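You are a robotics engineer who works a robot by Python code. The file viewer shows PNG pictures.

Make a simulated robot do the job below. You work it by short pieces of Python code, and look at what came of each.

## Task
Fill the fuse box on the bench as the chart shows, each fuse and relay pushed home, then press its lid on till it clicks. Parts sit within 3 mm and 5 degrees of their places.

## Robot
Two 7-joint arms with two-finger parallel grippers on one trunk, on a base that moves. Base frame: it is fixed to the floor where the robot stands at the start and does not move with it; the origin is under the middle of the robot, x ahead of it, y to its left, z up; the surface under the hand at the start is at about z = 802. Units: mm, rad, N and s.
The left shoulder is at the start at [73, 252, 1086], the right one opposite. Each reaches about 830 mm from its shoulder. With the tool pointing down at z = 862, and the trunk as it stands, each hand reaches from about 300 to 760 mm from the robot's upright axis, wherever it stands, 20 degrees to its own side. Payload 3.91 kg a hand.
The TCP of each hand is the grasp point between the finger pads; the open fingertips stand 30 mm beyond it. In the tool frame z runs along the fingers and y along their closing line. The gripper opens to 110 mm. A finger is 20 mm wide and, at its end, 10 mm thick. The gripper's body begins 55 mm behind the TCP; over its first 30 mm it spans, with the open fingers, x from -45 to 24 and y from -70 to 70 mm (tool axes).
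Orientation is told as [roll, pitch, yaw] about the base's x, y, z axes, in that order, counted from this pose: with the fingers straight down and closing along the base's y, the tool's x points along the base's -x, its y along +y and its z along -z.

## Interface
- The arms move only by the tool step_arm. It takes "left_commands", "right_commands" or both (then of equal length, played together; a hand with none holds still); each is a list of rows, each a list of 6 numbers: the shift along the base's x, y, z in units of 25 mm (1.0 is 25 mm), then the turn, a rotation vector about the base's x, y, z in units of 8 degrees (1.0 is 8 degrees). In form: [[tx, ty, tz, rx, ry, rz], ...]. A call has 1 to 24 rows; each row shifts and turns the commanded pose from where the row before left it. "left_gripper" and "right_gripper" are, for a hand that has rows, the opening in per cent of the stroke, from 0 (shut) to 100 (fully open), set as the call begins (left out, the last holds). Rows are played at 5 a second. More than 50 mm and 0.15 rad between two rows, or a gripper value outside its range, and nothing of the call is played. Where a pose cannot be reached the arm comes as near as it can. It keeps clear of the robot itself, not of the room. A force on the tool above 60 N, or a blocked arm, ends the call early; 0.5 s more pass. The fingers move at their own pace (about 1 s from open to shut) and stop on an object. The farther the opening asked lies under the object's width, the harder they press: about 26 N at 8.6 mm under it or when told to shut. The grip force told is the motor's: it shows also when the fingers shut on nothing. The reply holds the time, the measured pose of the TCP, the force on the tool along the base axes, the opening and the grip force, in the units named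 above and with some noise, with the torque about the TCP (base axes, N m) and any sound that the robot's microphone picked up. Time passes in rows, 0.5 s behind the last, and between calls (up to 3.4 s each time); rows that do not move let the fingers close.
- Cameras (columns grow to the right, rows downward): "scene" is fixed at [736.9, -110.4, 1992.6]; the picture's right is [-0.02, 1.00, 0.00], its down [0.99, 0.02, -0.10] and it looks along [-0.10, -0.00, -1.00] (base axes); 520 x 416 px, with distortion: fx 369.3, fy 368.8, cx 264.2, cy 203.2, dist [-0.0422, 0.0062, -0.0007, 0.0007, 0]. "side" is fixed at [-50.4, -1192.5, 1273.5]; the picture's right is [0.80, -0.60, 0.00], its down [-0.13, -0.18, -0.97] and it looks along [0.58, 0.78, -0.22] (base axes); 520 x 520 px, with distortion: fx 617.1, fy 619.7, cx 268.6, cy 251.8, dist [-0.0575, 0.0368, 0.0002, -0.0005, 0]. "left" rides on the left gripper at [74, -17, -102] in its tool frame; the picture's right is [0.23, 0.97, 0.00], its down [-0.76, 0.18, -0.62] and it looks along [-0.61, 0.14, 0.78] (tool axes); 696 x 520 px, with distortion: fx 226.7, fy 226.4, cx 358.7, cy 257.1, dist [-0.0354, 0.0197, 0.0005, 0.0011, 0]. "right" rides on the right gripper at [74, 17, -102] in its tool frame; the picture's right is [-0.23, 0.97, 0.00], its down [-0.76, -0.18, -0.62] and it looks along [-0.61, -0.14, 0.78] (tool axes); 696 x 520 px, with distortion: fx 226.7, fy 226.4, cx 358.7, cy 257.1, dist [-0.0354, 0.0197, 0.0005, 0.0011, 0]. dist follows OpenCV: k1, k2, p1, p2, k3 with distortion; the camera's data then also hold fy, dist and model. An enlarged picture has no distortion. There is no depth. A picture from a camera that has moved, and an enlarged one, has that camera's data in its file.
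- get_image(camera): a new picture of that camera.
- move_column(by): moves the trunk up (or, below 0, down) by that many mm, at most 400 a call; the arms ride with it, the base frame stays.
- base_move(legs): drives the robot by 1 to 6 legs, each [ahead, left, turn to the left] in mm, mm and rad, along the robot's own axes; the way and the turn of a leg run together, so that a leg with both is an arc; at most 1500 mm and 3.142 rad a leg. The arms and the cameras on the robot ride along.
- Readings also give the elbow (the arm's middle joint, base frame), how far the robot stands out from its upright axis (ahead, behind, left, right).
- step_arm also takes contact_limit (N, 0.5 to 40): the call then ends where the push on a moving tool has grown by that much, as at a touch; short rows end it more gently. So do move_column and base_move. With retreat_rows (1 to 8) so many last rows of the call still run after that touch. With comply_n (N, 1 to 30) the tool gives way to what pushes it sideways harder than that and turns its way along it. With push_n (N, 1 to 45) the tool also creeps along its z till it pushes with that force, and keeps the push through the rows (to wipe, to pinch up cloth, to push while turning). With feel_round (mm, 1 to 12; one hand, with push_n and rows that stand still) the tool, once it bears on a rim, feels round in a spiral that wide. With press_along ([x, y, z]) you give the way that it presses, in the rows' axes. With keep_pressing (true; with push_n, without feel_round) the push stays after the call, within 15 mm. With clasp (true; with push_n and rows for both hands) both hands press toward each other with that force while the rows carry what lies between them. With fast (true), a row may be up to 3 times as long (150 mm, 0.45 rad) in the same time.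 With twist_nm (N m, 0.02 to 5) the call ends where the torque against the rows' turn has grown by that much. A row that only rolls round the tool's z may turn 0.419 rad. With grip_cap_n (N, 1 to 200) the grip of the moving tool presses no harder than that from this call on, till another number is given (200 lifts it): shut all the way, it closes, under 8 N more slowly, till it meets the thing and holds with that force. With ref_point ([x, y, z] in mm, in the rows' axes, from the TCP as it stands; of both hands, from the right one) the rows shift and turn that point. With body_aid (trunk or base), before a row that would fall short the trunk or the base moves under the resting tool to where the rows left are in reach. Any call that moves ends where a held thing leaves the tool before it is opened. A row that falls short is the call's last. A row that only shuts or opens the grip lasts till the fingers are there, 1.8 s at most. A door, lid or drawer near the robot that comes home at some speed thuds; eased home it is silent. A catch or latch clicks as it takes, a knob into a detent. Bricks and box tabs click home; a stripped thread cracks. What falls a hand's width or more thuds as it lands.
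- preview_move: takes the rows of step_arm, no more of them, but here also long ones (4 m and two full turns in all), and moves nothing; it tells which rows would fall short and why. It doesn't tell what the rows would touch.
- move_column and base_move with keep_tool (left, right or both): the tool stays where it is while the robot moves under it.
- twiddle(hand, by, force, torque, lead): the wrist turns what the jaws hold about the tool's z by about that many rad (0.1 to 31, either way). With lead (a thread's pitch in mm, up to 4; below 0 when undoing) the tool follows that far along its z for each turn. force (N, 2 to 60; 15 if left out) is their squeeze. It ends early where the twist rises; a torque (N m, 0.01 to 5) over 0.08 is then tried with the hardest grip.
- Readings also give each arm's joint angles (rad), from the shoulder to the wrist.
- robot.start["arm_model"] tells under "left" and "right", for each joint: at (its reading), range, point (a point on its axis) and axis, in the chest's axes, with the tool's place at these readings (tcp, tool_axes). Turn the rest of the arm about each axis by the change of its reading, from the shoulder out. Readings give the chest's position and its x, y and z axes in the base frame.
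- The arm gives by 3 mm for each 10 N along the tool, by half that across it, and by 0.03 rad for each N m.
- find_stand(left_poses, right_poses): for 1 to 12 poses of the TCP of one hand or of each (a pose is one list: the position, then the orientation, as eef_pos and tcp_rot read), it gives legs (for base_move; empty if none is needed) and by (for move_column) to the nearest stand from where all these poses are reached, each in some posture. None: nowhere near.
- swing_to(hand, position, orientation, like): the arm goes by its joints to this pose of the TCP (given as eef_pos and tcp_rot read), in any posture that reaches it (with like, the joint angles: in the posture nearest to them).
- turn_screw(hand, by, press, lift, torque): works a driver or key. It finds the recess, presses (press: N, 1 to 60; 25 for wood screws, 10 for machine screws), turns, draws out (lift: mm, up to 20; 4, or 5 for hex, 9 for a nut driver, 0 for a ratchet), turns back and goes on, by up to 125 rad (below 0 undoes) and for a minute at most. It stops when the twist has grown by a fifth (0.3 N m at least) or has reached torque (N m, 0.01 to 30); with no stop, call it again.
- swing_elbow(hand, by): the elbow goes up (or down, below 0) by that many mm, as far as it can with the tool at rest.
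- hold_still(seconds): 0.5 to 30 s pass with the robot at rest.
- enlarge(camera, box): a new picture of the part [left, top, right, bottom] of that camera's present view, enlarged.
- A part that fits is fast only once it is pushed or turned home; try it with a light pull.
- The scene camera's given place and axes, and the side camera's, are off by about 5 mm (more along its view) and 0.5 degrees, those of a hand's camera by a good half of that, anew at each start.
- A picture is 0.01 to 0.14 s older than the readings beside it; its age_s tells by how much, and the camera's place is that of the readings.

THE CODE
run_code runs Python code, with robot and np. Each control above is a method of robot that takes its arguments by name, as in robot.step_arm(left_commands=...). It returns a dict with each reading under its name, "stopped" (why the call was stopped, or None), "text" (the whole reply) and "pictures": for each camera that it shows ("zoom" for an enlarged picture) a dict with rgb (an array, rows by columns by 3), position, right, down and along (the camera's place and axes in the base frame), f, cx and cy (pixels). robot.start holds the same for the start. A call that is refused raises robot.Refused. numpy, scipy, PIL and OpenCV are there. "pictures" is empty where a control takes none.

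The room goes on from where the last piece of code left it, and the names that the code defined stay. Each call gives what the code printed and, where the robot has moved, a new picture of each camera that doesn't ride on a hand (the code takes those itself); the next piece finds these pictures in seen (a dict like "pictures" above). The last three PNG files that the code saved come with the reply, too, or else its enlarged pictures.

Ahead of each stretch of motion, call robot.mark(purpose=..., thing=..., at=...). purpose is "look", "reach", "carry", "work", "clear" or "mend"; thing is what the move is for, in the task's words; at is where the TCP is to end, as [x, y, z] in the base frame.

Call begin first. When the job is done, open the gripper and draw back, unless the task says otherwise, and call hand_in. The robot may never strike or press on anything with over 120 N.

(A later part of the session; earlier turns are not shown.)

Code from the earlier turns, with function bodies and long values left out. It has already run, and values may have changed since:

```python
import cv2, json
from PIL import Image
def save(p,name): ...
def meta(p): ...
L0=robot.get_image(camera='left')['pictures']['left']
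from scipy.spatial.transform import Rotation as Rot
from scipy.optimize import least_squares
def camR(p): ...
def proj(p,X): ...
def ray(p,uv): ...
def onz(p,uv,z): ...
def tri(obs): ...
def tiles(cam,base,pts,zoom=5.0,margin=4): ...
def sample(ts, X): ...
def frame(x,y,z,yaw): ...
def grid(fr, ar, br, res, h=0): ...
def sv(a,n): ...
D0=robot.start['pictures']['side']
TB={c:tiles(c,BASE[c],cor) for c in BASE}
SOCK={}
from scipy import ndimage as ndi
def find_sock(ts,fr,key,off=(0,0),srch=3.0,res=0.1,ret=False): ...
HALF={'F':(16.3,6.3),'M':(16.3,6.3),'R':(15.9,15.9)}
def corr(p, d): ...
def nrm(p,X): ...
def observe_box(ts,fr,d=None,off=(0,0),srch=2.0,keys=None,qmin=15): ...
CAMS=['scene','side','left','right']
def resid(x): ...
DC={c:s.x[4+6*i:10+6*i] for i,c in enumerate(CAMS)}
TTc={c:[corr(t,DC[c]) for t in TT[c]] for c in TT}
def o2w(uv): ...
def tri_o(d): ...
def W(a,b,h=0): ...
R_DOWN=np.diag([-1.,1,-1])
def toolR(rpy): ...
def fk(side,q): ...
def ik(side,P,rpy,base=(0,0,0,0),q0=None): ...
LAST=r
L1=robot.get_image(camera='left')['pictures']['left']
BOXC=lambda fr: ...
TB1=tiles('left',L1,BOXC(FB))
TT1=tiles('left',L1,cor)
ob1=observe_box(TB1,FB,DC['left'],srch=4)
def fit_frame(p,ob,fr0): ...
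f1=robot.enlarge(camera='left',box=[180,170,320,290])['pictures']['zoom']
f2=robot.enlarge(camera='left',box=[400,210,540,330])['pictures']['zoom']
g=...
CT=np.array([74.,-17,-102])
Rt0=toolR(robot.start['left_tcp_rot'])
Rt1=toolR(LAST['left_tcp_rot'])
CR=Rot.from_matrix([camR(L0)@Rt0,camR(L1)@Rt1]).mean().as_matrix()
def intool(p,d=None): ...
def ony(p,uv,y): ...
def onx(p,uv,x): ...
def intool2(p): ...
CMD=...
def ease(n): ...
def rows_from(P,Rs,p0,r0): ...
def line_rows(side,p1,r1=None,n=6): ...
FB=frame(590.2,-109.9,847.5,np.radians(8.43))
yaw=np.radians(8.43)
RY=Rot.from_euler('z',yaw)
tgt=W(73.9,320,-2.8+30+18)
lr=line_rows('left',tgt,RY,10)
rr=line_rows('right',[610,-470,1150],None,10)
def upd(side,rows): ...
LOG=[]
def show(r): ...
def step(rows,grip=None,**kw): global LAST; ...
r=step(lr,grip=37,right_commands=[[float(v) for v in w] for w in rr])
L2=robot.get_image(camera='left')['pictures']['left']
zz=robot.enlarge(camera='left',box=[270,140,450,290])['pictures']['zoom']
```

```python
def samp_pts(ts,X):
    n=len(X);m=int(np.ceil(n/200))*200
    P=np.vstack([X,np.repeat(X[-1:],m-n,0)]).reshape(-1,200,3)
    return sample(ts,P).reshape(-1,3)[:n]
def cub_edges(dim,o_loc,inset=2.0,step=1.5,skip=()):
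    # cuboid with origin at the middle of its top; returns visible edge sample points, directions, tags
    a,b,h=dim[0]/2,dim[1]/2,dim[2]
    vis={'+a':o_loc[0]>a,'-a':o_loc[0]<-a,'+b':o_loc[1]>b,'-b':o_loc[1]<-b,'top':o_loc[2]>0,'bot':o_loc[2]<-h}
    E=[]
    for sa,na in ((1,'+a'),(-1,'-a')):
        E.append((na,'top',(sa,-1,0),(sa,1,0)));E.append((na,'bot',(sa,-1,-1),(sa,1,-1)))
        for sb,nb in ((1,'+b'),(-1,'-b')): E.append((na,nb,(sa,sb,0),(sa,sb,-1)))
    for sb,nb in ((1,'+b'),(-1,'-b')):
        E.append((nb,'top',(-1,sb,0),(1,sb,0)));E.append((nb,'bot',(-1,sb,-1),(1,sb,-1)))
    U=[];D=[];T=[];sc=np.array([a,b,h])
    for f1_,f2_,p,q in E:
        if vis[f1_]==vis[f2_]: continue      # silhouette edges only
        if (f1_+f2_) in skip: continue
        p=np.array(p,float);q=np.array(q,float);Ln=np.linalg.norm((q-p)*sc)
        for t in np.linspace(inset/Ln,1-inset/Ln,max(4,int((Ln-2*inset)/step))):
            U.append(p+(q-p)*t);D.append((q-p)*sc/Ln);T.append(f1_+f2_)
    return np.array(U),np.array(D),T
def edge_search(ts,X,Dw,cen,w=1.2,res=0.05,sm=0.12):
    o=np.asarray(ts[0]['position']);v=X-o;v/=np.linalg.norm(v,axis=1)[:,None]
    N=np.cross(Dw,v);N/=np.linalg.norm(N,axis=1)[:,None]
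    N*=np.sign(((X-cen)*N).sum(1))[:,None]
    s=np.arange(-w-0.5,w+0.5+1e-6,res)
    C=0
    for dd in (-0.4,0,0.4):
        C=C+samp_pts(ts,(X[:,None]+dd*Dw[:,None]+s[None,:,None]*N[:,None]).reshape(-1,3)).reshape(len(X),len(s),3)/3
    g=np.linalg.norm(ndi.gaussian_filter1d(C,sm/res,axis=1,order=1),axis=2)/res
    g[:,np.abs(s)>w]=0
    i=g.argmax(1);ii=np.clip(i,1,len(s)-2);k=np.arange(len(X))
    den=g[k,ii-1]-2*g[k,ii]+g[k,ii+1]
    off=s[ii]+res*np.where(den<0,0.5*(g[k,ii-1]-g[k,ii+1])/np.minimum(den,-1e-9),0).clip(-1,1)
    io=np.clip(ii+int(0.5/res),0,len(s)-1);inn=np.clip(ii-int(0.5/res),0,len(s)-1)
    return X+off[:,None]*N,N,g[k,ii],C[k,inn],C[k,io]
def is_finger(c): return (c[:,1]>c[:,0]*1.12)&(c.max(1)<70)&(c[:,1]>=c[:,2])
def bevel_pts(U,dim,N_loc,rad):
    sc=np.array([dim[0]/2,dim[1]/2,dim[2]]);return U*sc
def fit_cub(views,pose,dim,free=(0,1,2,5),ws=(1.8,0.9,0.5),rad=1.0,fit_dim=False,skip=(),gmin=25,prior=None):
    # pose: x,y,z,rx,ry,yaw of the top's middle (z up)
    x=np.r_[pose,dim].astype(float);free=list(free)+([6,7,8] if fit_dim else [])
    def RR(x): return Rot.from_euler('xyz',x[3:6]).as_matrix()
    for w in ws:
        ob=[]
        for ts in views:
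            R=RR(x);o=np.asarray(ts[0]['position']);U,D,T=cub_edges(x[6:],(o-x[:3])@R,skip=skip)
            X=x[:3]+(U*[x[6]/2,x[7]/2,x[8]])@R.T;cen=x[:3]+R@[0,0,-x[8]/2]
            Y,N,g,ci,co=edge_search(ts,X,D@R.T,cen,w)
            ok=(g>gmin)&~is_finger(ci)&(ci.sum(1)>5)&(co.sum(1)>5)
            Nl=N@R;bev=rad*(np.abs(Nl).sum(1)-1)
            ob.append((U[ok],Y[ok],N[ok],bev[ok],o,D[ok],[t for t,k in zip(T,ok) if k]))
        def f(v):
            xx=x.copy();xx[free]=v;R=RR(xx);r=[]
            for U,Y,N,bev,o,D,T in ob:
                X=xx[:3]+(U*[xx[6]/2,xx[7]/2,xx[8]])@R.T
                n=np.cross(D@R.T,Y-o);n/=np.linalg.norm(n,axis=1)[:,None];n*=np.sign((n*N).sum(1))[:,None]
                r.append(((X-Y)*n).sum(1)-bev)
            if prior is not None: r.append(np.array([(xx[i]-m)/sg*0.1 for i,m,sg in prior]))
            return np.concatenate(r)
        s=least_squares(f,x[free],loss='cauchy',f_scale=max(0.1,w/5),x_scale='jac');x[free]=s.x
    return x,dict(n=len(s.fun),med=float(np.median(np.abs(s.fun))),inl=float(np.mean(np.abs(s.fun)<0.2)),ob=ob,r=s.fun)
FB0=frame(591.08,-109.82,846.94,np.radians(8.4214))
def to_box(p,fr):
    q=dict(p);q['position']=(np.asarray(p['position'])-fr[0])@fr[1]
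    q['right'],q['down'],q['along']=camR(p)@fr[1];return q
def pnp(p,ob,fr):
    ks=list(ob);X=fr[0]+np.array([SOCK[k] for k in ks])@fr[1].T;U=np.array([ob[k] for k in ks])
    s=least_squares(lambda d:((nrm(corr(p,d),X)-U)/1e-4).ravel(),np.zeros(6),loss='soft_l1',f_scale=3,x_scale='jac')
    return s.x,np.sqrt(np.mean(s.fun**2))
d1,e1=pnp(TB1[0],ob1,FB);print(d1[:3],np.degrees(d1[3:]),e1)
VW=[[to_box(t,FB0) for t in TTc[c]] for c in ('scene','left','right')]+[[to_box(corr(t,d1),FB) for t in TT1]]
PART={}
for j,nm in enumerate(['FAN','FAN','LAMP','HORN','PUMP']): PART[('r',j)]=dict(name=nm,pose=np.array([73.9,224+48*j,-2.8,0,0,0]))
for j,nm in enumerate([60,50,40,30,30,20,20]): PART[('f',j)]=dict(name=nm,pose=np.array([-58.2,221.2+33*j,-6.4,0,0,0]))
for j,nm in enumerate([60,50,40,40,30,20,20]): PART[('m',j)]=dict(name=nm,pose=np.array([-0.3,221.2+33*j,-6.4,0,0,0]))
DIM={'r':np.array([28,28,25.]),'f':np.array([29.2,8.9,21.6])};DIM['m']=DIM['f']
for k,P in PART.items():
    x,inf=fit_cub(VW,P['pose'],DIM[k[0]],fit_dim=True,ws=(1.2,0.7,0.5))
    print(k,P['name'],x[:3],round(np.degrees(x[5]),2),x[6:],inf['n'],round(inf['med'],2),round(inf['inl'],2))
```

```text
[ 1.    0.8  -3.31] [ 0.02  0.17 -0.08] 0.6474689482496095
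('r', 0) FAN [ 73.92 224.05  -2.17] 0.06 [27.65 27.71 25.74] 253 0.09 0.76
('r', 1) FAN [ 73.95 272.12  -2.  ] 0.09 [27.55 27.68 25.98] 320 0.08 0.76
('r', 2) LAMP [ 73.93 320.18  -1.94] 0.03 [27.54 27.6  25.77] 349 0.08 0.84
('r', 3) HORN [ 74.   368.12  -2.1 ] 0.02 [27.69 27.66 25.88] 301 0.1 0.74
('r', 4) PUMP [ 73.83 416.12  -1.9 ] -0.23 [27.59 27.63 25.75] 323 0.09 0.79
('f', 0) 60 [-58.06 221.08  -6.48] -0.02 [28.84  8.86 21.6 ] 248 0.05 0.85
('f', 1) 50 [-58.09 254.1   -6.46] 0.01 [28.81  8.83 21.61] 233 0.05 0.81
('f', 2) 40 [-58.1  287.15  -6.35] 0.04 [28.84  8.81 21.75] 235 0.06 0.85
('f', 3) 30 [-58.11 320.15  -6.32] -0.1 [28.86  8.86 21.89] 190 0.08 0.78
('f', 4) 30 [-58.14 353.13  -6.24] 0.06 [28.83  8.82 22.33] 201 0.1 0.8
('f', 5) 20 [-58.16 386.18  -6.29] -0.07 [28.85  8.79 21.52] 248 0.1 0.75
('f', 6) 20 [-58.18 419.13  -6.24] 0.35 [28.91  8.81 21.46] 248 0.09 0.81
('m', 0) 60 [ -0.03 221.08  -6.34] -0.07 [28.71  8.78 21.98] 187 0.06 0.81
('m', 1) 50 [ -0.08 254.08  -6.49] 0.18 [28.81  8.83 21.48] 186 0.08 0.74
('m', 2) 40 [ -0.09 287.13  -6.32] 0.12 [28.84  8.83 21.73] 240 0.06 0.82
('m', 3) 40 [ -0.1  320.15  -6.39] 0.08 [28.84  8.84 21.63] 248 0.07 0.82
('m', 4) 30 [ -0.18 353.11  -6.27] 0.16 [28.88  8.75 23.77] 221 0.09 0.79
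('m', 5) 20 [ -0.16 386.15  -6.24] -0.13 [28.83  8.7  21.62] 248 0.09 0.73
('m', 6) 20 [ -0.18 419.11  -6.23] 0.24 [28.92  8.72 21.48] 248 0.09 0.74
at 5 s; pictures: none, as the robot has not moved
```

```python
for k,P in PART.items():
    j=k[1];P['pose']=np.array({'r':[74,224.1+48*j,-2.0],'f':[-58.1,221.1+33*j,-6.4],'m':[-0.1,221.1+33*j,-6.4]}[k[0]]+[0,0,0.]);P['here']=True
DIM={'r':np.array([27.65,27.65,25.9]),'f':np.array([28.85,8.82,21.6])};DIM['m']=DIM['f']
I0=frame(0,0,0,0)
def prof_edges(ts,axis,fixed,rng,h,thr=25,res=0.05):
    s=np.arange(rng[0],rng[1],res);C=0
    for fx in np.linspace(fixed[0],fixed[1],7):
        X=np.zeros((len(s),3));X[:,axis]=s;X[:,1-axis]=fx;X[:,2]=h;C=C+samp_pts(ts,X).mean(1)/7
    g=ndi.gaussian_filter1d(C,0.2/res,order=1)/res
    from scipy.signal import find_peaks
    pk,_=find_peaks(np.abs(g),height=thr,distance=10)
    return [(round(s[i],2),int(g[i])) for i in pk]
for v in (0,3):
    print('b edges fuse block',prof_edges(VW[v],1,(-81,-76),(190,450),-28))
    print('b edges relay block',prof_edges(VW[v],1,(48,54),(190,450),-28,15))
    print('a edges',prof_edges(VW[v],0,(201,206),(-100,120),-28,15))
Gt=grid(I0,(-100,120),(185,455),0.3,-28)
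sv(sample(VW[3],Gt),'z1.png')
VB=[[to_box(corr(t,DC[c]),FB0) for t in TB[c]] for c in CAMS]+[[to_box(corr(t,d1),FB) for t in TB1]]
for v in (0,2,3,4):
    print(v,'box a',prof_edges(VB[v],0,(70,82),(-100,100),0,8),'b',prof_edges(VB[v],1,(20,30),(-130,130),0,8))
print('slot a',prof_edges(VB[4],0,(92.8,93.2),(-75,-37),0,15));print('slot b',prof_edges(VB[4],1,(-66,-62),(84,102),0,15))
print('rslot a',prof_edges(VB[3],0,(99.8,100.2),(38,74),0,15));print('rslot b',prof_edges(VB[3],1,(48,50),(74,110),0,15))
```

```text
b edges fuse block [(np.float64(191.75), 58), (np.float64(194.8), 102), (np.float64(219.25), -107), (np.float64(222.2), 115), (np.float64(252.3), -172), (np.float64(255.1), 144), (np.float64(285.3), -164), (np.float64(288.15), 137), (np.float64(289.25), -28), (np.float64(318.15), -160), (np.float64(321.0), 127), (np.float64(351.15), -179), (np.float64(354.05), 135), (np.float64(384.15), -179), (np.float64(386.9), 129), (np.float64(417.05), -174), (np.float64(419.9), 160), (np.float64(444.25), -123)]
b edges relay block [(np.float64(191.8), 53), (np.float64(194.9), 134), (np.float64(196.0), -17), (np.float64(213.8), -110), (np.float64(215.0), 17), (np.float64(233.75), 105), (np.float64(261.75), -89), (np.float64(278.0), -20), (np.float64(281.7), 126), (np.float64(282.7), -18), (np.float64(308.55), 19), (np.float64(309.5), -91), (np.float64(310.7), 17), (np.float64(325.45), -25), (np.float64(329.6), 113), (np.float64(357.55), -90), (np.float64(372.7), -22), (np.float64(377.45), 117), (np.float64(404.5), 19), (np.float64(405.4), -104), (np.float64(425.4), 115), (np.float64(443.15), 15), (np.float64(444.35), -126), (np.float64(445.35), 20)]
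a edges [(np.float64(-86.95), -15), (np.float64(-85.85), 151), (np.float64(-84.75), -15), (np.float64(27.85), 17), (np.float64(28.8), -154), (np.float64(35.15), 24), (np.float64(43.1), -22), (np.float64(44.1), 94), (np.float64(104.05), -150), (np.float64(105.45), 20)]
b edges fuse block [(np.float64(195.2), 183), (np.float64(219.75), -142), (np.float64(222.5), 111), (np.float64(252.8), -139), (np.float64(254.1), 84), (np.float64(254.95), -38), (np.float64(255.7), 97), (np.float64(285.7), -98), (np.float64(288.7), 117), (np.float64(318.85), -118), (np.float64(321.7), 117), (np.float64(351.9), -141), (np.float64(354.75), 113), (np.float64(385.0), -168), (np.float64(387.85), 101), (np.float64(418.1), -182), (np.float64(420.95), 110), (np.float64(445.45), -144)]
b edges relay block [(np.float64(195.2), 182), (np.float64(214.25), -123), (np.float64(234.05), 91), (np.float64(262.3), -107), (np.float64(279.9), 22), (np.float64(282.2), 69), (np.float64(310.35), -109), (np.float64(330.3), 83), (np.float64(358.45), -118), (np.float64(378.35), 79), (np.float64(406.55), -122), (np.float64(426.4), 78), (np.float64(445.4), -111)]
a edges [(np.float64(-87.8), 33), (np.float64(-86.0), 119), (np.float64(0.25), 25), (np.float64(28.8), -92), (np.float64(37.5), -56), (np.float64(44.0), 116), (np.float64(103.85), -109)]
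0 box a [(np.float64(-87.55), -17), (np.float64(-86.4), 125), (np.float64(-85.25), -18), (np.float64(-82.2), 30), (np.float64(-81.15), -191), (np.float64(-80.1), 54), (np.float64(38.6), -9), (np.float64(39.65), 100), (np.float64(40.55), -84), (np.float64(41.55), 17), (np.float64(46.05), 10), (np.float64(48.45), -8), (np.float64(67.7), -8), (np.float64(70.45), -8), (np.float64(71.35), 82), (np.float64(72.35), -97), (np.float64(73.3), 12), (np.float64(88.15), -25), (np.float64(88.95), 13), (np.float64(89.75), -57), (np.float64(90.8), 10), (np.float64(92.8), -19), (np.float64(94.6), 77), (np.float64(96.2), 11), (np.float64(97.5), 15)] b [(np.float64(-123.3), 33), (np.float64(-122.35), -198), (np.float64(-121.3), 23), (np.float64(-119.55), 42), (np.float64(-118.35), 11), (np.float64(118.7), -28), (np.float64(120.55), -25), (np.float64(121.55), 235), (np.float64(122.5), -26)]
2 box a [(np.float64(-97.65), -110), (np.float64(-91.7), -9), (np.float64(-91.1), 39), (np.float64(-90.4), -38), (np.float64(-86.85), 21), (np.float64(-80.75), 35), (np.float64(-79.4), -12), (np.float64(39.65), 91), (np.float64(40.55), -71), (np.float64(45.9), 11), (np.float64(52.4), -10), (np.float64(59.75), 11), (np.float64(60.25), 9), (np.float64(66.5), -10), (np.float64(71.4), 66), (np.float64(72.35), -83), (np.float64(80.05), -15), (np.float64(81.8), -9), (np.float64(83.4), -8), (np.float64(85.05), -8), (np.float64(86.7), -8)] b [(np.float64(-129.4), 38), (np.float64(-128.1), 39), (np.float64(-126.7), 37), (np.float64(-125.3), 39), (np.float64(-118.2), -70), (np.float64(118.85), -9), (np.float64(120.2), -26), (np.float64(121.5), -23)]
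3 box a [(np.float64(-99.85), 13), (np.float64(-99.3), -44), (np.float64(-95.65), -12), (np.float64(-90.9), -68), (np.float64(-88.1), -15), (np.float64(-87.45), 8), (np.float64(-86.8), -10), (np.float64(-83.75), 20), (np.float64(-80.6), 19), (np.float64(39.55), 66), (np.float64(40.7), -53), (np.float64(71.3), 47), (np.float64(72.45), -59), (np.float64(88.0), 31)] b [(np.float64(-103.55), 19), (np.float64(118.75), -13), (np.float64(119.4), -16), (np.float64(120.6), -29), (np.float64(124.6), 98), (np.float64(126.65), 8)]
4 box a [(np.float64(-99.45), 45), (np.float64(-98.8), 89), (np.float64(-98.2), 65), (np.float64(-97.7), -63), (np.float64(-89.4), -157), (np.float64(-88.65), 11), (np.float64(-87.35), -32), (np.float64(-86.85), 28), (np.float64(-86.3), -20), (np.float64(-83.05), 16), (np.float64(-80.6), 24), (np.float64(-79.8), 20), (np.float64(88.0), 37), (np.float64(90.25), 12), (np.float64(92.1), -98)] b [(np.float64(-118.45), -42), (np.float64(101.05), 17), (np.float64(118.75), -9), (np.float64(119.75), -27), (np.float64(120.5), -8), (np.float64(125.0), -34), (np.float64(128.95), -27)]
slot a [(np.float64(-72.7), 204), (np.float64(-71.95), -205), (np.float64(-69.3), 112), (np.float64(-68.6), -193), (np.float64(-59.5), 187), (np.float64(-58.65), -116), (np.float64(-53.3), 109), (np.float64(-52.55), -182), (np.float64(-43.3), 189), (np.float64(-42.6), -116), (np.float64(-40.1), 198), (np.float64(-39.35), -204)]
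slot b [(np.float64(86.35), 193), (np.float64(87.1), -197), (np.float64(90.95), 116), (np.float64(91.65), -198), (np.float64(94.2), 197), (np.float64(94.9), -115), (np.float64(98.95), 195), (np.float64(99.7), -208)]
rslot a [(np.float64(39.55), 121), (np.float64(40.7), -121), (np.float64(45.6), 57), (np.float64(46.8), -109), (np.float64(51.4), 114), (np.float64(52.6), -59), (np.float64(59.65), 59), (np.float64(60.85), -108), (np.float64(65.45), 108), (np.float64(66.7), -55), (np.float64(71.3), 107), (np.float64(72.5), -107)]
rslot b [(np.float64(75.6), 131), (np.float64(76.7), -132), (np.float64(81.9), 70), (np.float64(83.0), -128), (np.float64(85.05), 132), (np.float64(86.2), -78), (np.float64(97.85), 79), (np.float64(99.0), -132), (np.float64(101.05), 125), (np.float64(102.15), -69), (np.float64(107.4), 136), (np.float64(108.45), -136)]
at 5 s; pictures: z1.png
```

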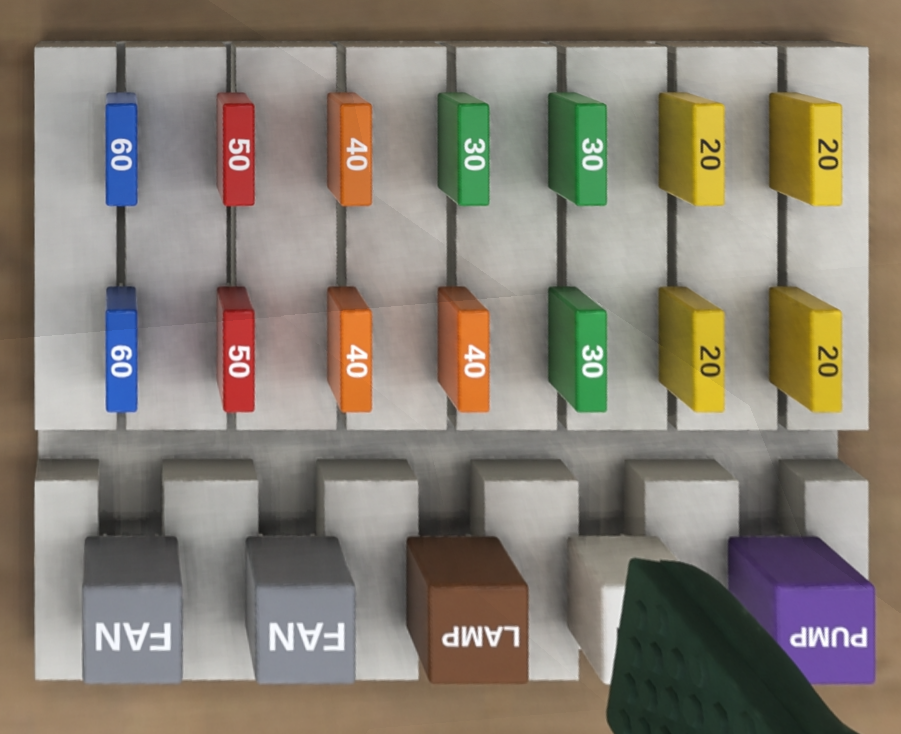

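```python
def seg_pts(p,q,step=2.5,inset=1.5):
    p=np.array(p,float);q=np.array(q,float);L=np.linalg.norm(q-p)
    t=np.linspace(inset/L,1-inset/L,max(3,int((L-2*inset)/step)+1));return p+(q-p)*t[:,None],np.repeat(((q-p)/L)[None],len(t),0)
LM=[]  # X, D, inward normal (bright side) or 0 for a ridge
def addseg(p,q,n,step=2.5):
    X,D=seg_pts(p,q,step)
    for x,d in zip(X,D): LM.append(np.r_[x,d,n])
for k,c in SOCK.items():
    ha,hb=HALF[k[0]]
    for s_ in (-1,1):
        addseg(c+[s_*ha,-hb,0],c+[s_*ha,hb,0],[0,0,0]);addseg(c+[-ha,s_*hb,0],c+[ha,s_*hb,0],[0,0,0],4)
eb=[195.1]+[v for j in range(7) for v in (221.1+33*j-1.45,221.1+33*j+1.45)]+[445.1]
for i in range(8):
    b0,b1=eb[2*i],eb[2*i+1]
    addseg([-86,b0,-28],[28.9,b0,-28],[0,1,0],5);addseg([-86,b1,-28],[28.9,b1,-28],[0,-1,0],5)
    addseg([-86,b0,-28],[-86,b1,-28],[1,0,0],4);addseg([28.9,b0,-28],[28.9,b1,-28],[-1,0,0],3)
eb=[195.1]+[v for j in range(5) for v in (224.1+48*j-10,224.1+48*j+10)]+[445.1]
for i in range(6):
    b0,b1=eb[2*i],eb[2*i+1]
    addseg([44,b0,-28],[104,b0,-28],[0,1,0],4);addseg([44,b1,-28],[104,b1,-28],[0,-1,0],4)
    addseg([44,b0,-28],[44,b1,-28],[1,0,0],3);addseg([104,b0,-28],[104,b1,-28],[-1,0,0],3)
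LM=np.array(LM)
def occluded(o,X,boxes):
    m=np.zeros(len(X),bool);d=X-o
    for lo,hi in boxes:
        with np.errstate(divide='ignore',invalid='ignore'):
            t1=(lo-o)/d;t2=(hi-o)/d
        tn=np.minimum(t1,t2).max(1);tf=np.maximum(t1,t2).min(1)
        m|=(tn<tf)&(tn<1)&(tf>0)
    return m
def part_boxes(mg=1.2,excl=()):
    B=[]
    for k,P in PART.items():
        if P['here'] is None or k in excl: continue
        d=DIM[k[0]];c=P['pose'][:3];B.append((c-[d[0]/2+mg,d[1]/2+mg,d[2]],c+[d[0]/2+mg,d[1]/2+mg,mg]))
    return B
DL=np.r_[0,0,0,DC['left'][3:]]   # left camera's mount error (camera axes)
def tool_of(p):
    # tool pose implied by a (corrected) left camera
    c=intool(p,DL);R=camR(p).T@camR(c);return np.asarray(p['position'])-R@c['position'],R
def hand_mask(p,X,gap,held=None):
    t,R=tool_of(p);Xt=(X-t)@R;o=(np.asarray(p['position'])-t)@R;g=gap/2
    B=[(np.array([-12,g-2,-60.]),np.array([12,g+12,32.])),(np.array([-12,-g-12,-60.]),np.array([12,-g+2,32.])),
       (np.array([-12,g-2,-60.]),np.array([12,g+16,4.])),(np.array([-12,-g-16,-60.]),np.array([12,-g+2,4.])),(np.array([-50,-75,-90.]),np.array([26,75,-52.]))]
    if held is not None: B.append((np.array([-17,-g-1,held[0]]),np.array([17,g+1,held[1]])))
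    return occluded(o,Xt,B)
def register(ts,gap,held=None,ws=(3.0,1.2,0.6),rmax=130,sig=None,which=None):
    # ts: tiles in the box frame (first guess). Returns the correction that aligns them with box and tray
    d=np.zeros(6);sig=np.array([3,3,3,.006,.006,.006]) if sig is None else sig
    for w in ws:
        tc=[corr(t,d) for t in ts];p=tc[0];o=np.asarray(p['position']);t,R=tool_of(p)
        X,D,Nn=LM[:,:3],LM[:,3:6],LM[:,6:]
        k=(np.linalg.norm(X[:,:2]-(t[:2]-[30,0]),axis=1)<rmax)&~occluded(o,X,part_boxes())&~hand_mask(p,X,gap,held)
        if which=='box': k&=X[:,1]<150
        if which=='tray': k&=X[:,1]>150
        X,D,Nn=X[k],D[k],Nn[k];ridge=np.abs(Nn).sum(1)==0
        N=np.where(ridge[:,None],np.cross(D,[0,0,1.]),Nn);res=0.05;s=np.arange(-w-1,w+1+1e-6,res);C=0;bad=np.zeros(len(X),bool)
        for dd in (-0.5,0,0.5):
            c=samp_pts(tc,(X[:,None]+dd*D[:,None]+s[None,:,None]*N[:,None]).reshape(-1,3)).reshape(len(X),len(s),3);bad|=(c.sum(2)==0).any(1);C=C+c.min(2)/3
        g=np.where(ridge[:,None],(ndi.gaussian_filter1d(C,0.25/res,axis=1)-ndi.gaussian_filter1d(C,0.8/res,axis=1))*1.5,ndi.gaussian_filter1d(C,0.18/res,axis=1,order=1)/res)
        g[:,np.abs(s)>w]=-1e3;i=g.argmax(1);kk=np.arange(len(X));gm=g[kk,i]
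        den=g[kk,i-1]-2*gm+g[kk,i+1];off=s[i]+res*(0.5*(g[kk,i-1]-g[kk,i+1])/np.minimum(den,-1e-6)).clip(-1,1)
        ok=(gm>30)&~bad&(np.abs(off)<w-0.06)
        U=nrm(p,(X+off[:,None]*N)[ok]);Xk,Dk=X[ok],D[ok]
        def f(dd):
            q=corr(ts[0],dd);v=np.c_[U,np.ones(len(U))]@camR(q);n=np.cross(Dk,v);n/=np.linalg.norm(n,axis=1)[:,None]
            return np.r_[((Xk-q['position'])*n).sum(1),0.15*dd/sig]
        sol=least_squares(f,d,loss='cauchy',f_scale=max(0.1,w/5),x_scale=sig);d=sol.x
    rr=np.abs(sol.fun[:-6])
    return d,dict(n=int(ok.sum()),of=len(ok),med=round(float(np.median(rr)),3),inl=round(float(np.mean(rr<0.2)),2))
def snap(wide=True):
    base=robot.get_image(camera='left')['pictures']['left']
    bx=[[283,150,423,255]]
    if wide: bx+=[[140,10,370,182],[340,10,570,182],[140,140,370,312],[340,140,570,312]]
    return [robot.enlarge(camera='left',box=b)['pictures']['zoom'] for b in bx],base
def rpy_of(R): return Rot.from_matrix(R@R_DOWN).as_euler('xyz')
ts2,b2=snap()
# tip corners -> camera shift in the tool frame
tips=[(f1,(437,96),(1,-54.9)),(f1,(438,205),(-1,-54.9)),(f2,(211,79),(1,54.9)),(f2,(162,175),(-1,54.9)),(zz,(243,224),(1,-18.35)),(zz,(440,267),(1,18.35)),(zz,(413,347),(-1,18.35))]
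def ftip(v):
    d=np.r_[v[:3],DL[3:]]
    return np.concatenate([(proj(intool(p,d),[sx*v[3],y,30])[0]-uv)/p['f']*150 for p,uv,(sx,y) in tips])
s=least_squares(ftip,[0,0,0,9.3]);print(s.x,s.fun);DL[:3]=s.x[:3];print(intool(f1,DL)['position'])
tb=[to_box(corr(t,DL),FB) for t in ts2]
d,inf=register(tb,36.7);print(d[:3],np.degrees(d[3:]),inf)
tc=[corr(t,d) for t in tb];t,R=tool_of(tc[0]);print('TCP in box frame',t,np.degrees(rpy_of(R)))
x,inf=fit_cub([tc[:1]],PART[('r',2)]['pose'],DIM['r']);print(x[:3],np.degrees(x[3:6]),inf['n'],inf['med'],inf['inl'])
sv(sample(tc,grid(I0,(-40,120),(200,440),0.3,-28)),'z1.png')
```

```text
[ 1.8  -0.34  2.25  9.2 ] [-0.2   0.13 -0.17  0.8   0.16 -0.01  0.19 -0.62  0.55  0.11 -0.21 -0.15 -0.33 -0.35]
[  73.3   -14.99 -100.02]
[-1.37 -0.21 -6.66] [-0.04 -0.12  0.03] {'n': 277, 'of': 318, 'med': 0.038, 'inl': 0.99}
TCP in box frame [ 70.83 316.68  51.64] [-0.1  -0.23 -0.05]
[ 73.92 320.03  -1.72] [ 0.    0.   -0.18] 88 0.06754459088440191 0.8409090909090909
at 5 s; pictures: z1.png
```

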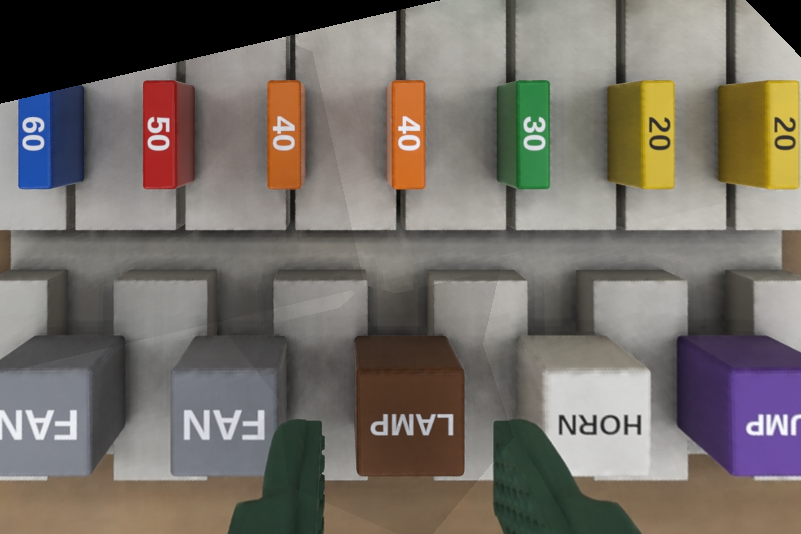

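```python
def cmd_box(): return (CMD['left'][0]-FB[0])@FB[1]
OFF=t-cmd_box();print('OFF',OFF)
OFFLOG=[(cmd_box(),OFF.copy(),np.degrees(rpy_of(R)))]
def path_rows(pts,r1=None):
    # pts: fingertip-referred TCP places in the box frame, one for each row
    p0,r0=CMD['left'];r1=r0 if r1 is None else r1;n=len(pts);dv=(r1*r0.inv()).as_rotvec()
    return rows_from([FB[0]+FB[1]@(np.asarray(p,float)-OFF) for p in pts],[Rot.from_rotvec(dv*u)*r0 for u in ease(n)],p0,r0)
def here(): return cmd_box()+OFF
def descend(tg,n=5,nl=2):
    p=here();tg=np.asarray(tg,float);s=ease(n);sl=np.r_[ease(nl),np.ones(n-nl)]
    return [np.r_[p[:2]+(tg[:2]-p[:2])*v,p[2]+(tg[2]-p[2])*u] for u,v in zip(s,sl)]
def look(gap=None,held=None,which=None,upd_off=True):
    global OFF
    ts,b=snap();gap=LAST['left_finger_gap'] if gap is None else gap
    # first guess from the commanded pose and the running offset
    Rc=FB[1].T@CMD['left'][1].as_matrix()@R_DOWN;tg=here();tb=[]
    for p in ts:
        q=intool(p,DL);q['position']=tg+Rc@q['position'];q['right'],q['down'],q['along']=camR(q)@Rc.T;tb.append(q)
    d,inf=register(tb,gap,held,which=which)
    tc=[corr(p,d) for p in tb];t,R=tool_of(tc[0])
    print('  look: TCP',t,'rpy',np.degrees(rpy_of(R)),'off',t-cmd_box(),inf)
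    if upd_off and inf['inl']>0.7 and inf['n']>40: OFF=t-cmd_box();OFFLOG.append((cmd_box(),OFF.copy(),np.degrees(rpy_of(R))))
    return tc,t,R,inf
Z6=[0.]*6
r=step(path_rows(descend([74,320.1,11],6)),contact_limit=6)
if r['stopped'] is None:
    r=step([Z6],grip=0)
tc,t,R,inf=look(held=(10,55))
x,inf=fit_cub([tc[:1]],PART[('r',2)]['pose'],DIM['r']);print(x[:3],np.degrees(x[3:6]),inf['n'],inf['med'],inf['inl'])
save(tc[0],'z1.png')
```

```text
OFF [-3.07 -3.32  6.44]
t 7.0 pos [619.3, 222.1, 851.5] rot [-0.003, -0.002, 0.149] F [-0.6, -0.1, 0.7] T [0.03, 0.03, 0.02] gap 36.7 gf 0.1 stop None
    ["left joints allow a turn about the tool's z of: [3.665, -2.269]"]
    cmd [619.03 221.33 852.06]
t 7.6 pos [620.3, 219.8, 854.3] rot [-0.005, -0.002, 0.149] F [0.5, -1.2, -0.3] T [-0.05, -0.01, 0.01] gap 27.1 gf 26.5 stop None
    ["left joints allow a turn about the tool's z of: [3.665, -2.269]"]
    cmd [619.03 221.33 852.06]
  look: TCP [ 74.71 321.22   9.7 ] rpy [-0.15 -0.24 -0.06] off [-2.36 -2.21  5.14] {'n': 232, 'of': 289, 'med': 0.038, 'inl': 1.0}
[ 73.74 321.52  -1.37] [0.   0.   0.78] 71 0.07838993482093587 0.6338028169014085
at 8 s; pictures: scene, side, z1.png
```

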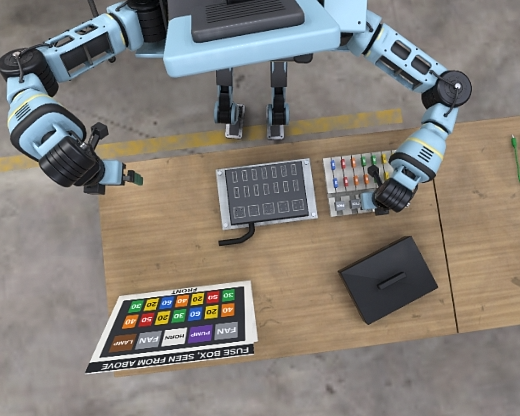

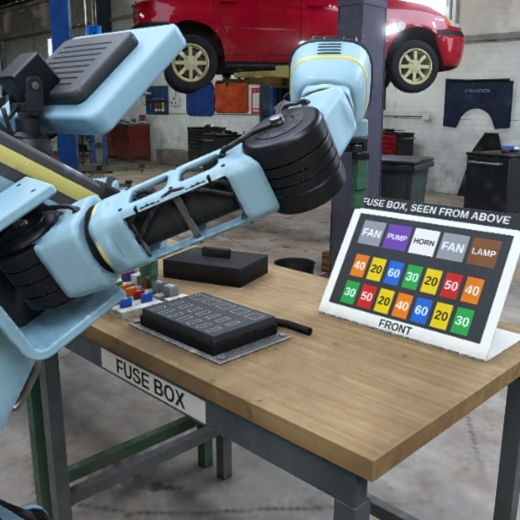

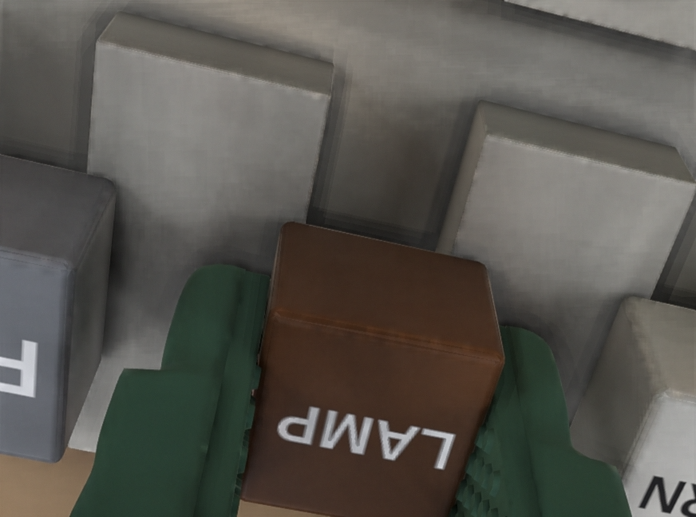

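```python
def snap(wide=True):
    base=robot.get_image(camera='left')['pictures']['left']
    bx=[[283,160,423,265]]
    if wide: bx+=[[140,10,370,182],[340,10,570,182],[140,140,370,312],[340,140,570,312]]
    return [robot.enlarge(camera='left',box=b)['pictures']['zoom'] for b in bx],base
def arc(tg,hc,h0,h1,vmax=44,acc=16,v0=6,v1=3):
    # up to h0 straight, over at hc, down straight from h1
    p=here();tg=np.asarray(tg,float);dxy=tg[:2]-p[:2];Ld=np.linalg.norm(dxy);u=np.r_[dxy/Ld,0];rh=min(60,Ld/2)
    A=np.r_[p[:2],hc];B=np.r_[tg[:2],hc];a0=np.r_[p[:2],max(h0,p[2])];b1=np.r_[tg[:2],max(h1,tg[2])]
    t=np.linspace(0,1,30)[:,None];bz=lambda a,b,c:(1-t)**2*a+2*t*(1-t)*b+t*t*c
    P=np.vstack([p,bz(a0,A,A+u*rh),bz(B-u*rh,B,b1),tg]);s=np.r_[0,np.cumsum(np.linalg.norm(np.diff(P,axis=0),axis=1)+1e-9)]
    ss=np.linspace(0,s[-1],600);v=np.minimum(vmax,np.minimum(np.sqrt(v0**2+2*acc*ss),np.sqrt(v1**2+2*acc*0.7*(s[-1]-ss))))
    T=np.r_[0,np.cumsum(np.diff(ss)/(0.5*(v[1:]+v[:-1])))];n=int(np.ceil(T[-1]))
    sn=np.interp(np.arange(1,n+1)*T[-1]/n,T,ss)
    return [np.array([np.interp(q,s,P[:,i]) for i in range(3)]) for q in sn]
def held_fit(tc,kind,ztop,fixz=False,x0=None):
    # part's pose in a z-up frame at the fingertip-referred TCP (x ahead, y left)
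    q=intool(tc[0],DL);q['position']=q['position']@R_DOWN;q['right'],q['down'],q['along']=camR(q)@R_DOWN
    p0=[0,0,-ztop,0,0,0] if x0 is None else x0
    pr=[(2,-ztop,0.02 if fixz else 1.0),(1,0,1.0),(5,0,0.02)]
    x,inf=fit_cub([[q]],p0,DIM[kind],prior=pr,ws=(2.0,0.9,0.5),gmin=18)
    return x,inf,q
def overlay(q,x,inf,name):
    im=np.ascontiguousarray(q['rgb']).copy()
    for U,Y,N,bev,o,D,T in inf['ob']:
        for uv,rr in zip(proj(q,Y),inf['r']): cv2.circle(im,(int(round(uv[0])),int(round(uv[1]))),2,(0,255,0) if abs(rr)<0.2 else (255,0,255),-1)
    R=Rot.from_euler('xyz',x[3:6]).as_matrix()
    for c in [(i,j,k) for i in(-1,1) for j in (-1,1) for k in (0,-1)]:
        uv=proj(q,x[:3]+R@(np.array(c)*[x[6]/2,x[7]/2,x[8]]))[0];cv2.drawMarker(im,(int(uv[0]),int(uv[1])),(255,255,0),cv2.MARKER_CROSS,8)
    Image.fromarray(im).save(name)
tc,t,R,inf=look(held=(10,55))
ZT=t[2]+2.0
for fz in (True,False):
    x,inf,q=held_fit(tc,'r',ZT,fz);print(x[:3],np.degrees(x[3:6]),inf['n'],inf['med'],inf['inl'])
overlay(q,x,inf,'z1.png')
PART[('r',2)]['here']=None
tg=SOCK[('R',4)]+[0,0,ZT+26+12+6]
robot.mark(purpose='carry',thing='LAMP relay',at=[float(v) for v in W(*(tg-OFF))])
pts=arc(tg,72,52,60);print(np.array(pts))
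r=step(path_rows(pts)+[Z6])
tc,t,R,inf=look(held=(10,55))
x,inf,q=held_fit(tc,'r',ZT);print(x[:3],np.degrees(x[3:6]),inf['n'],inf['med'],inf['inl'])
overlay(q,x,inf,'z2.png')
def side_zoom(a,b,h=15,half=36):
    uv=proj(corr(D0,DC['side']),FB0[0]+FB0[1]@np.array([a,b,h]))[0];u,v=int(uv[0]),int(uv[1])
    return robot.enlarge(camera='side',box=[u-half,v-half,u+half,v+half])['pictures']['zoom']
sz=side_zoom(56,-92,25);save(sz,'z3.png')
```

```text
look: TCP [ 74.72 321.21   9.7 ] rpy [-0.14 -0.24 -0.06] off [-2.36 -2.21  5.14] {'n': 232, 'of': 289, 'med': 0.037, 'inl': 1.0}
[ -0.69   0.5  -11.69] [0.   0.   0.64] 83 0.11810468371612534 0.5903614457831325
[ -1.01   0.31 -11.22] [0.   0.   0.53] 79 0.09073835823817375 0.6962025316455697
[[ 74.72 321.21  22.87]
 [ 74.72 321.21  50.84]
 [ 73.3  289.87  70.47]
 [ 71.38 247.65  72.  ]
 [ 69.47 205.38  72.  ]
 [ 67.55 163.1   72.  ]
 [ 65.64 120.83  72.  ]
 [ 63.72  78.56  72.  ]
 [ 61.81  36.28  72.  ]
 [ 59.9   -5.99  72.  ]
 [ 58.13 -44.9   71.84]
 [ 56.84 -73.55  69.62]
 [ 56.06 -90.58  63.39]
 [ 56.   -92.    55.7 ]]
t 10.8 pos [659.9, -189.4, 898.7] rot [-0.003, -0.003, 0.149] F [-0.5, -0.6, -1.1] T [0.01, -0.01, -0.03] gap 27.1 gf 26.5 stop None
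    ["left joints allow a turn about the tool's z of: [4.189, -1.745]"]
    cmd [ 661.09 -190.17  898.06]
  look: TCP [ 54.71 -90.37  56.23] rpy [-0.05 -0.26 -0.  ] off [-3.65 -0.57  5.67] {'n': 241, 'of': 289, 'med': 0.007, 'inl': 1.0}
[ -0.82   0.22 -11.32] [0.  0.  0.6] 80 0.052419900614730376 0.7125
at 11 s; pictures: scene, side, z1.png, z2.png, z3.png
```

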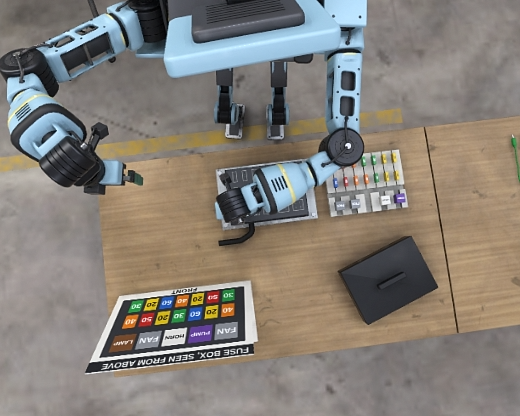

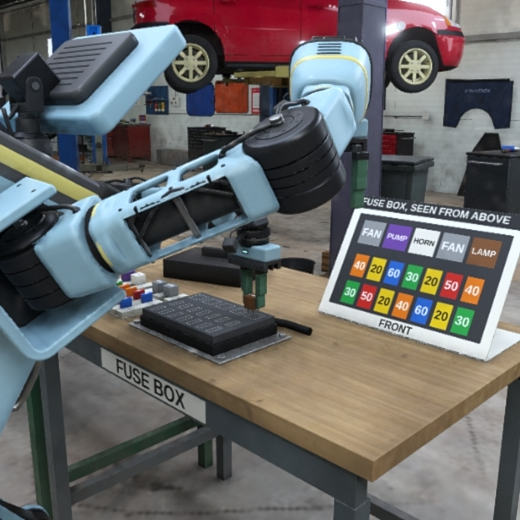

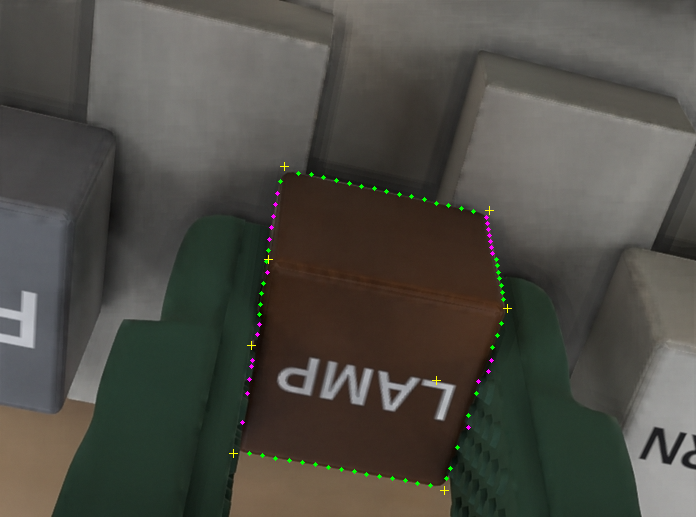

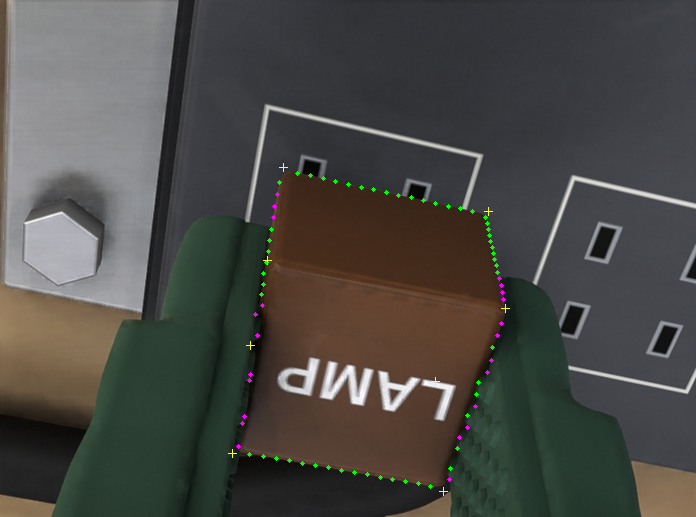

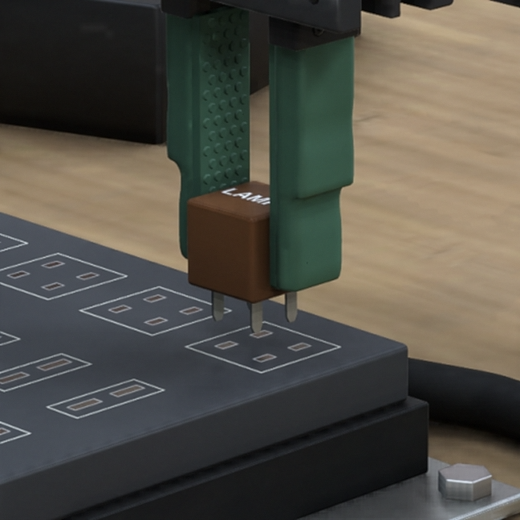

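```python
def part_in_box(t,R,x):
    Ru=R@R_DOWN;return t+Ru@x[:3],np.degrees(x[5]+rpy_of(R)[2])
def side_over(sz,P,kind,name,pin=11.5):
    q=to_box(corr(sz,DC['side']),FB0);im=np.ascontiguousarray(sz['rgb']).copy();d=DIM[kind]
    pts=[P+np.array([i*d[0]/2,j*d[1]/2,k*d[2]]) for i in(-1,1) for j in(-1,1) for k in (0,-1)]
    pts+=[P+np.array([i*7,j*8,-d[2]-pin]) for i in(-1,1) for j in(-1,1)] if kind=='r' else [P+np.array([i*8,0,-d[2]-pin]) for i in(-1,1)]
    for uv in proj(q,np.array(pts)): cv2.drawMarker(im,(int(round(uv[0])),int(round(uv[1]))),(255,255,0),cv2.MARKER_CROSS,6)
    Image.fromarray(im).save(name)
P,yw=part_in_box(t,R,x);print(P,yw)
side_over(sz,P,'r','z1.png')
dl=np.r_[SOCK[('R',4)][:2]-P[:2],26+12+1.5-P[2]];print(dl)
robot.mark(purpose='carry',thing='LAMP relay',at=[float(v) for v in W(*(here()+dl-OFF))])
r=step(path_rows(descend(here()+dl,2,1),Rot.from_euler('z',np.radians(-yw*0.7))*CMD['left'][1]))
tc,t,R,inf=look(held=(10,55))
x,inf,q=held_fit(tc,'r',ZT);P,yw=part_in_box(t,R,x);print(x[:3],P,yw)
sz=side_zoom(56,-92,20);side_over(sz,P,'r','z2.png')
```

```text
[ 53.94 -90.16  44.9 ] 0.593011425232589
[ 2.06 -1.84 -5.4 ]
t 11.6 pos [663.4, -190.4, 892.5] rot [-0.002, -0.001, 0.14] F [0.9, 0.8, 0.4] T [-0.02, 0.02, -0.01] gap 27.1 gf 26.0 stop None
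    ["left joints allow a turn about the tool's z of: [4.189, -1.745]"]
    cmd [ 663.4  -191.68  892.66]
  look: TCP [ 57.94 -92.77  50.05] rpy [-0.07 -0.22 -0.54] off [-2.47 -1.14  4.9 ] {'n': 236, 'of': 295, 'med': 0.008, 'inl': 1.0}
[ -0.91   0.08 -11.22] [ 57.08 -92.69  38.83] -0.221448270758234
at 12 s; pictures: scene, side, z1.png, z2.png
```

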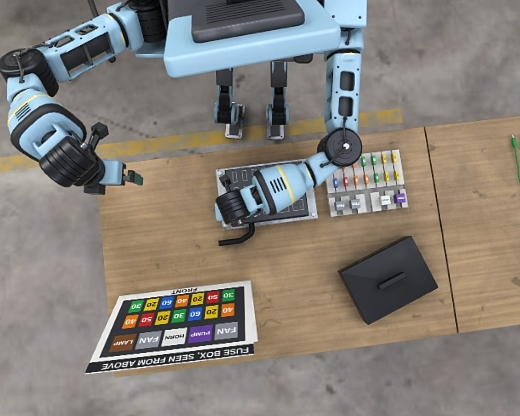

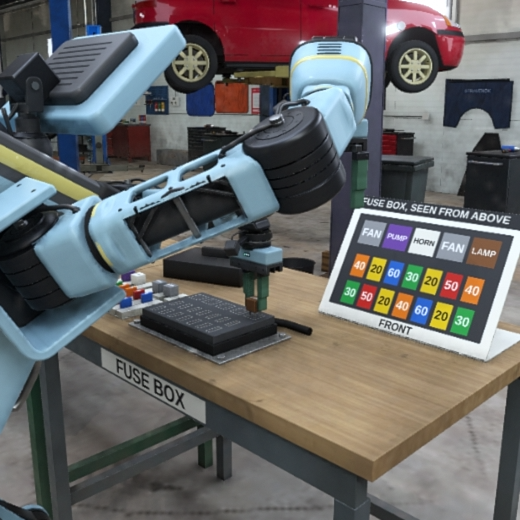

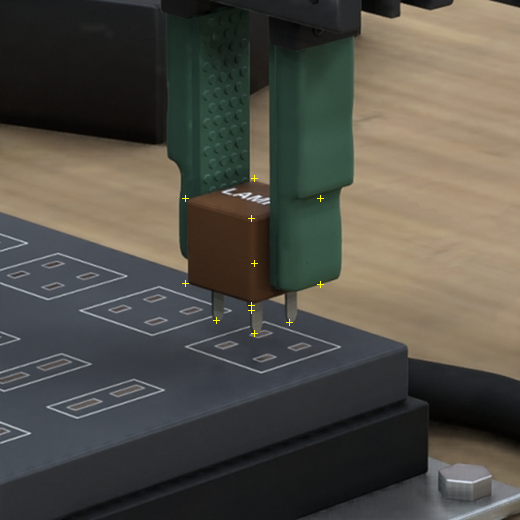

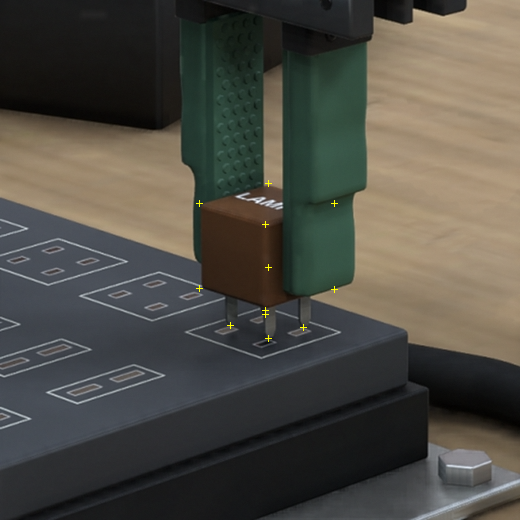

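```python
tc,t,R,inf=look(held=(10,55))
x,inf,q=held_fit(tc,'r',ZT);P,yw=part_in_box(t,R,x);print(x[:3],P,yw)
b=robot.get_image(camera='left')['pictures']['left'];print(b['position'],b['age_s'])
sz=side_zoom(56,-92,8,16);side_over(sz,P,'r','z2.png')
```

```text
look: TCP [ 57.95 -92.77  50.05] rpy [-0.07 -0.22 -0.54] off [-2.47 -1.14  4.9 ] {'n': 236, 'of': 295, 'med': 0.008, 'inl': 1.0}
[ -0.94   0.07 -11.19] [ 57.05 -92.7   38.86] -0.2387184659116113
[ 592.9 -217.8  994.4] 0.049
at 12 s; pictures: z2.png
```

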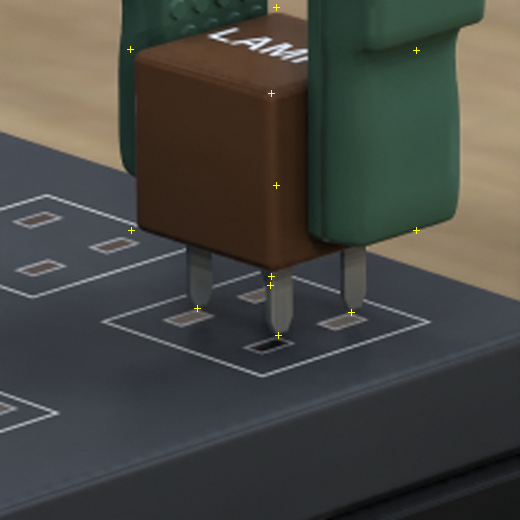

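```python
robot.mark(purpose='work',thing='LAMP relay into its socket',at=[float(v) for v in W(*(np.r_[56.9,-92,37.3]-OFF))])
p=here();dl=np.array([-1.15,0.8,0])
r=step(path_rows([p+dl,p+dl+[0,0,-2],p+dl+[0,0,-4],p+dl+[0,0,-6]]),contact_limit=8)
tc,t,R,inf=look(held=(10,55),upd_off=False)
x,inf,q=held_fit(tc,'r',ZT);P,yw=part_in_box(t,R,x);print(x[:3],P,yw)
sz=side_zoom(56,-92,8,16);side_over(sz,P,'r','z2.png')
```

```text
t 12.8 pos [662.5, -190.4, 889.4] rot [-0.004, -0.001, 0.141] F [-0.1, -0.2, 2.8] T [0.02, 0.01, 0.05] gap 27.1 gf 25.7 stop None
    ["left joints allow a turn about the tool's z of: [4.189, -1.745]"]
    cmd [ 662.14 -191.06  886.66]
  look: TCP [ 56.73 -91.86  45.63] rpy [-0.14 -0.22 -0.45] off [-2.53 -1.03  6.48] {'n': 219, 'of': 282, 'med': 0.008, 'inl': 1.0}
[ -1.18   0.15 -10.88] [ 55.6  -91.73  34.75] -0.22575464868694414
at 13 s; pictures: scene, side, z2.png
```

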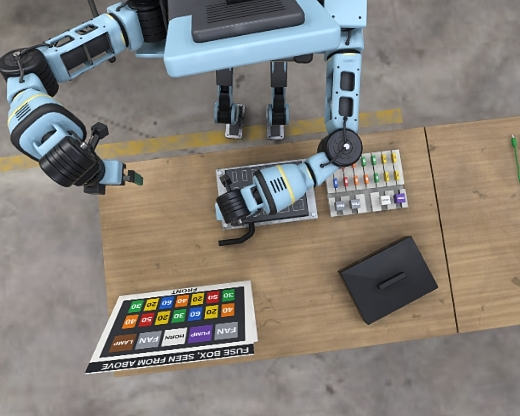

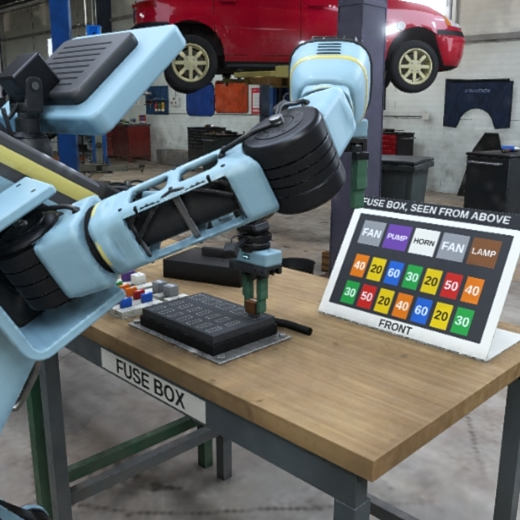

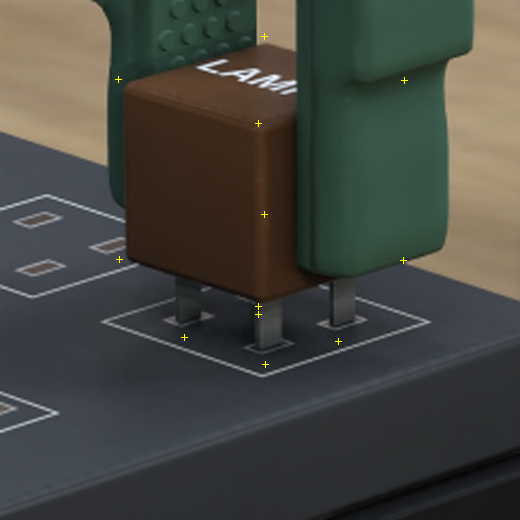

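```python
p=here()
r=step(path_rows([p+[0,0,-2.8*i] for i in range(1,6)])+[Z6,Z6],contact_limit=34)
tc,t,R,inf=look(held=(5,55),upd_off=False)
x,inf,q=held_fit(tc,'r',ZT);P,yw=part_in_box(t,R,x);print(x[:3],P,yw)
sz=side_zoom(56,-92,8,16);save(sz,'z2.png');overlay(q,x,inf,'z1.png')
```

```text
t 14.4 pos [662.6, -191.4, 880.4] rot [0.0, -0.003, 0.139] F [-0.2, 2.0, 11.8] T [0.18, 0.04, 0.09] gap 26.9 gf 26.2 stop None
    ["left joints allow a turn about the tool's z of: [4.189, -1.745]", 'heard: snap']
    cmd [ 662.14 -191.06  872.66]
  look: TCP [ 56.65 -92.19  37.27] rpy [ 0.06 -0.3  -0.31] off [-2.61 -1.35 12.11] {'n': 211, 'of': 280, 'med': 0.009, 'inl': 1.0}
[ -0.82   0.31 -11.29] [ 55.9  -91.86  25.98] -0.21721036057809254
at 14 s; pictures: scene, side, z2.png, z1.png
```

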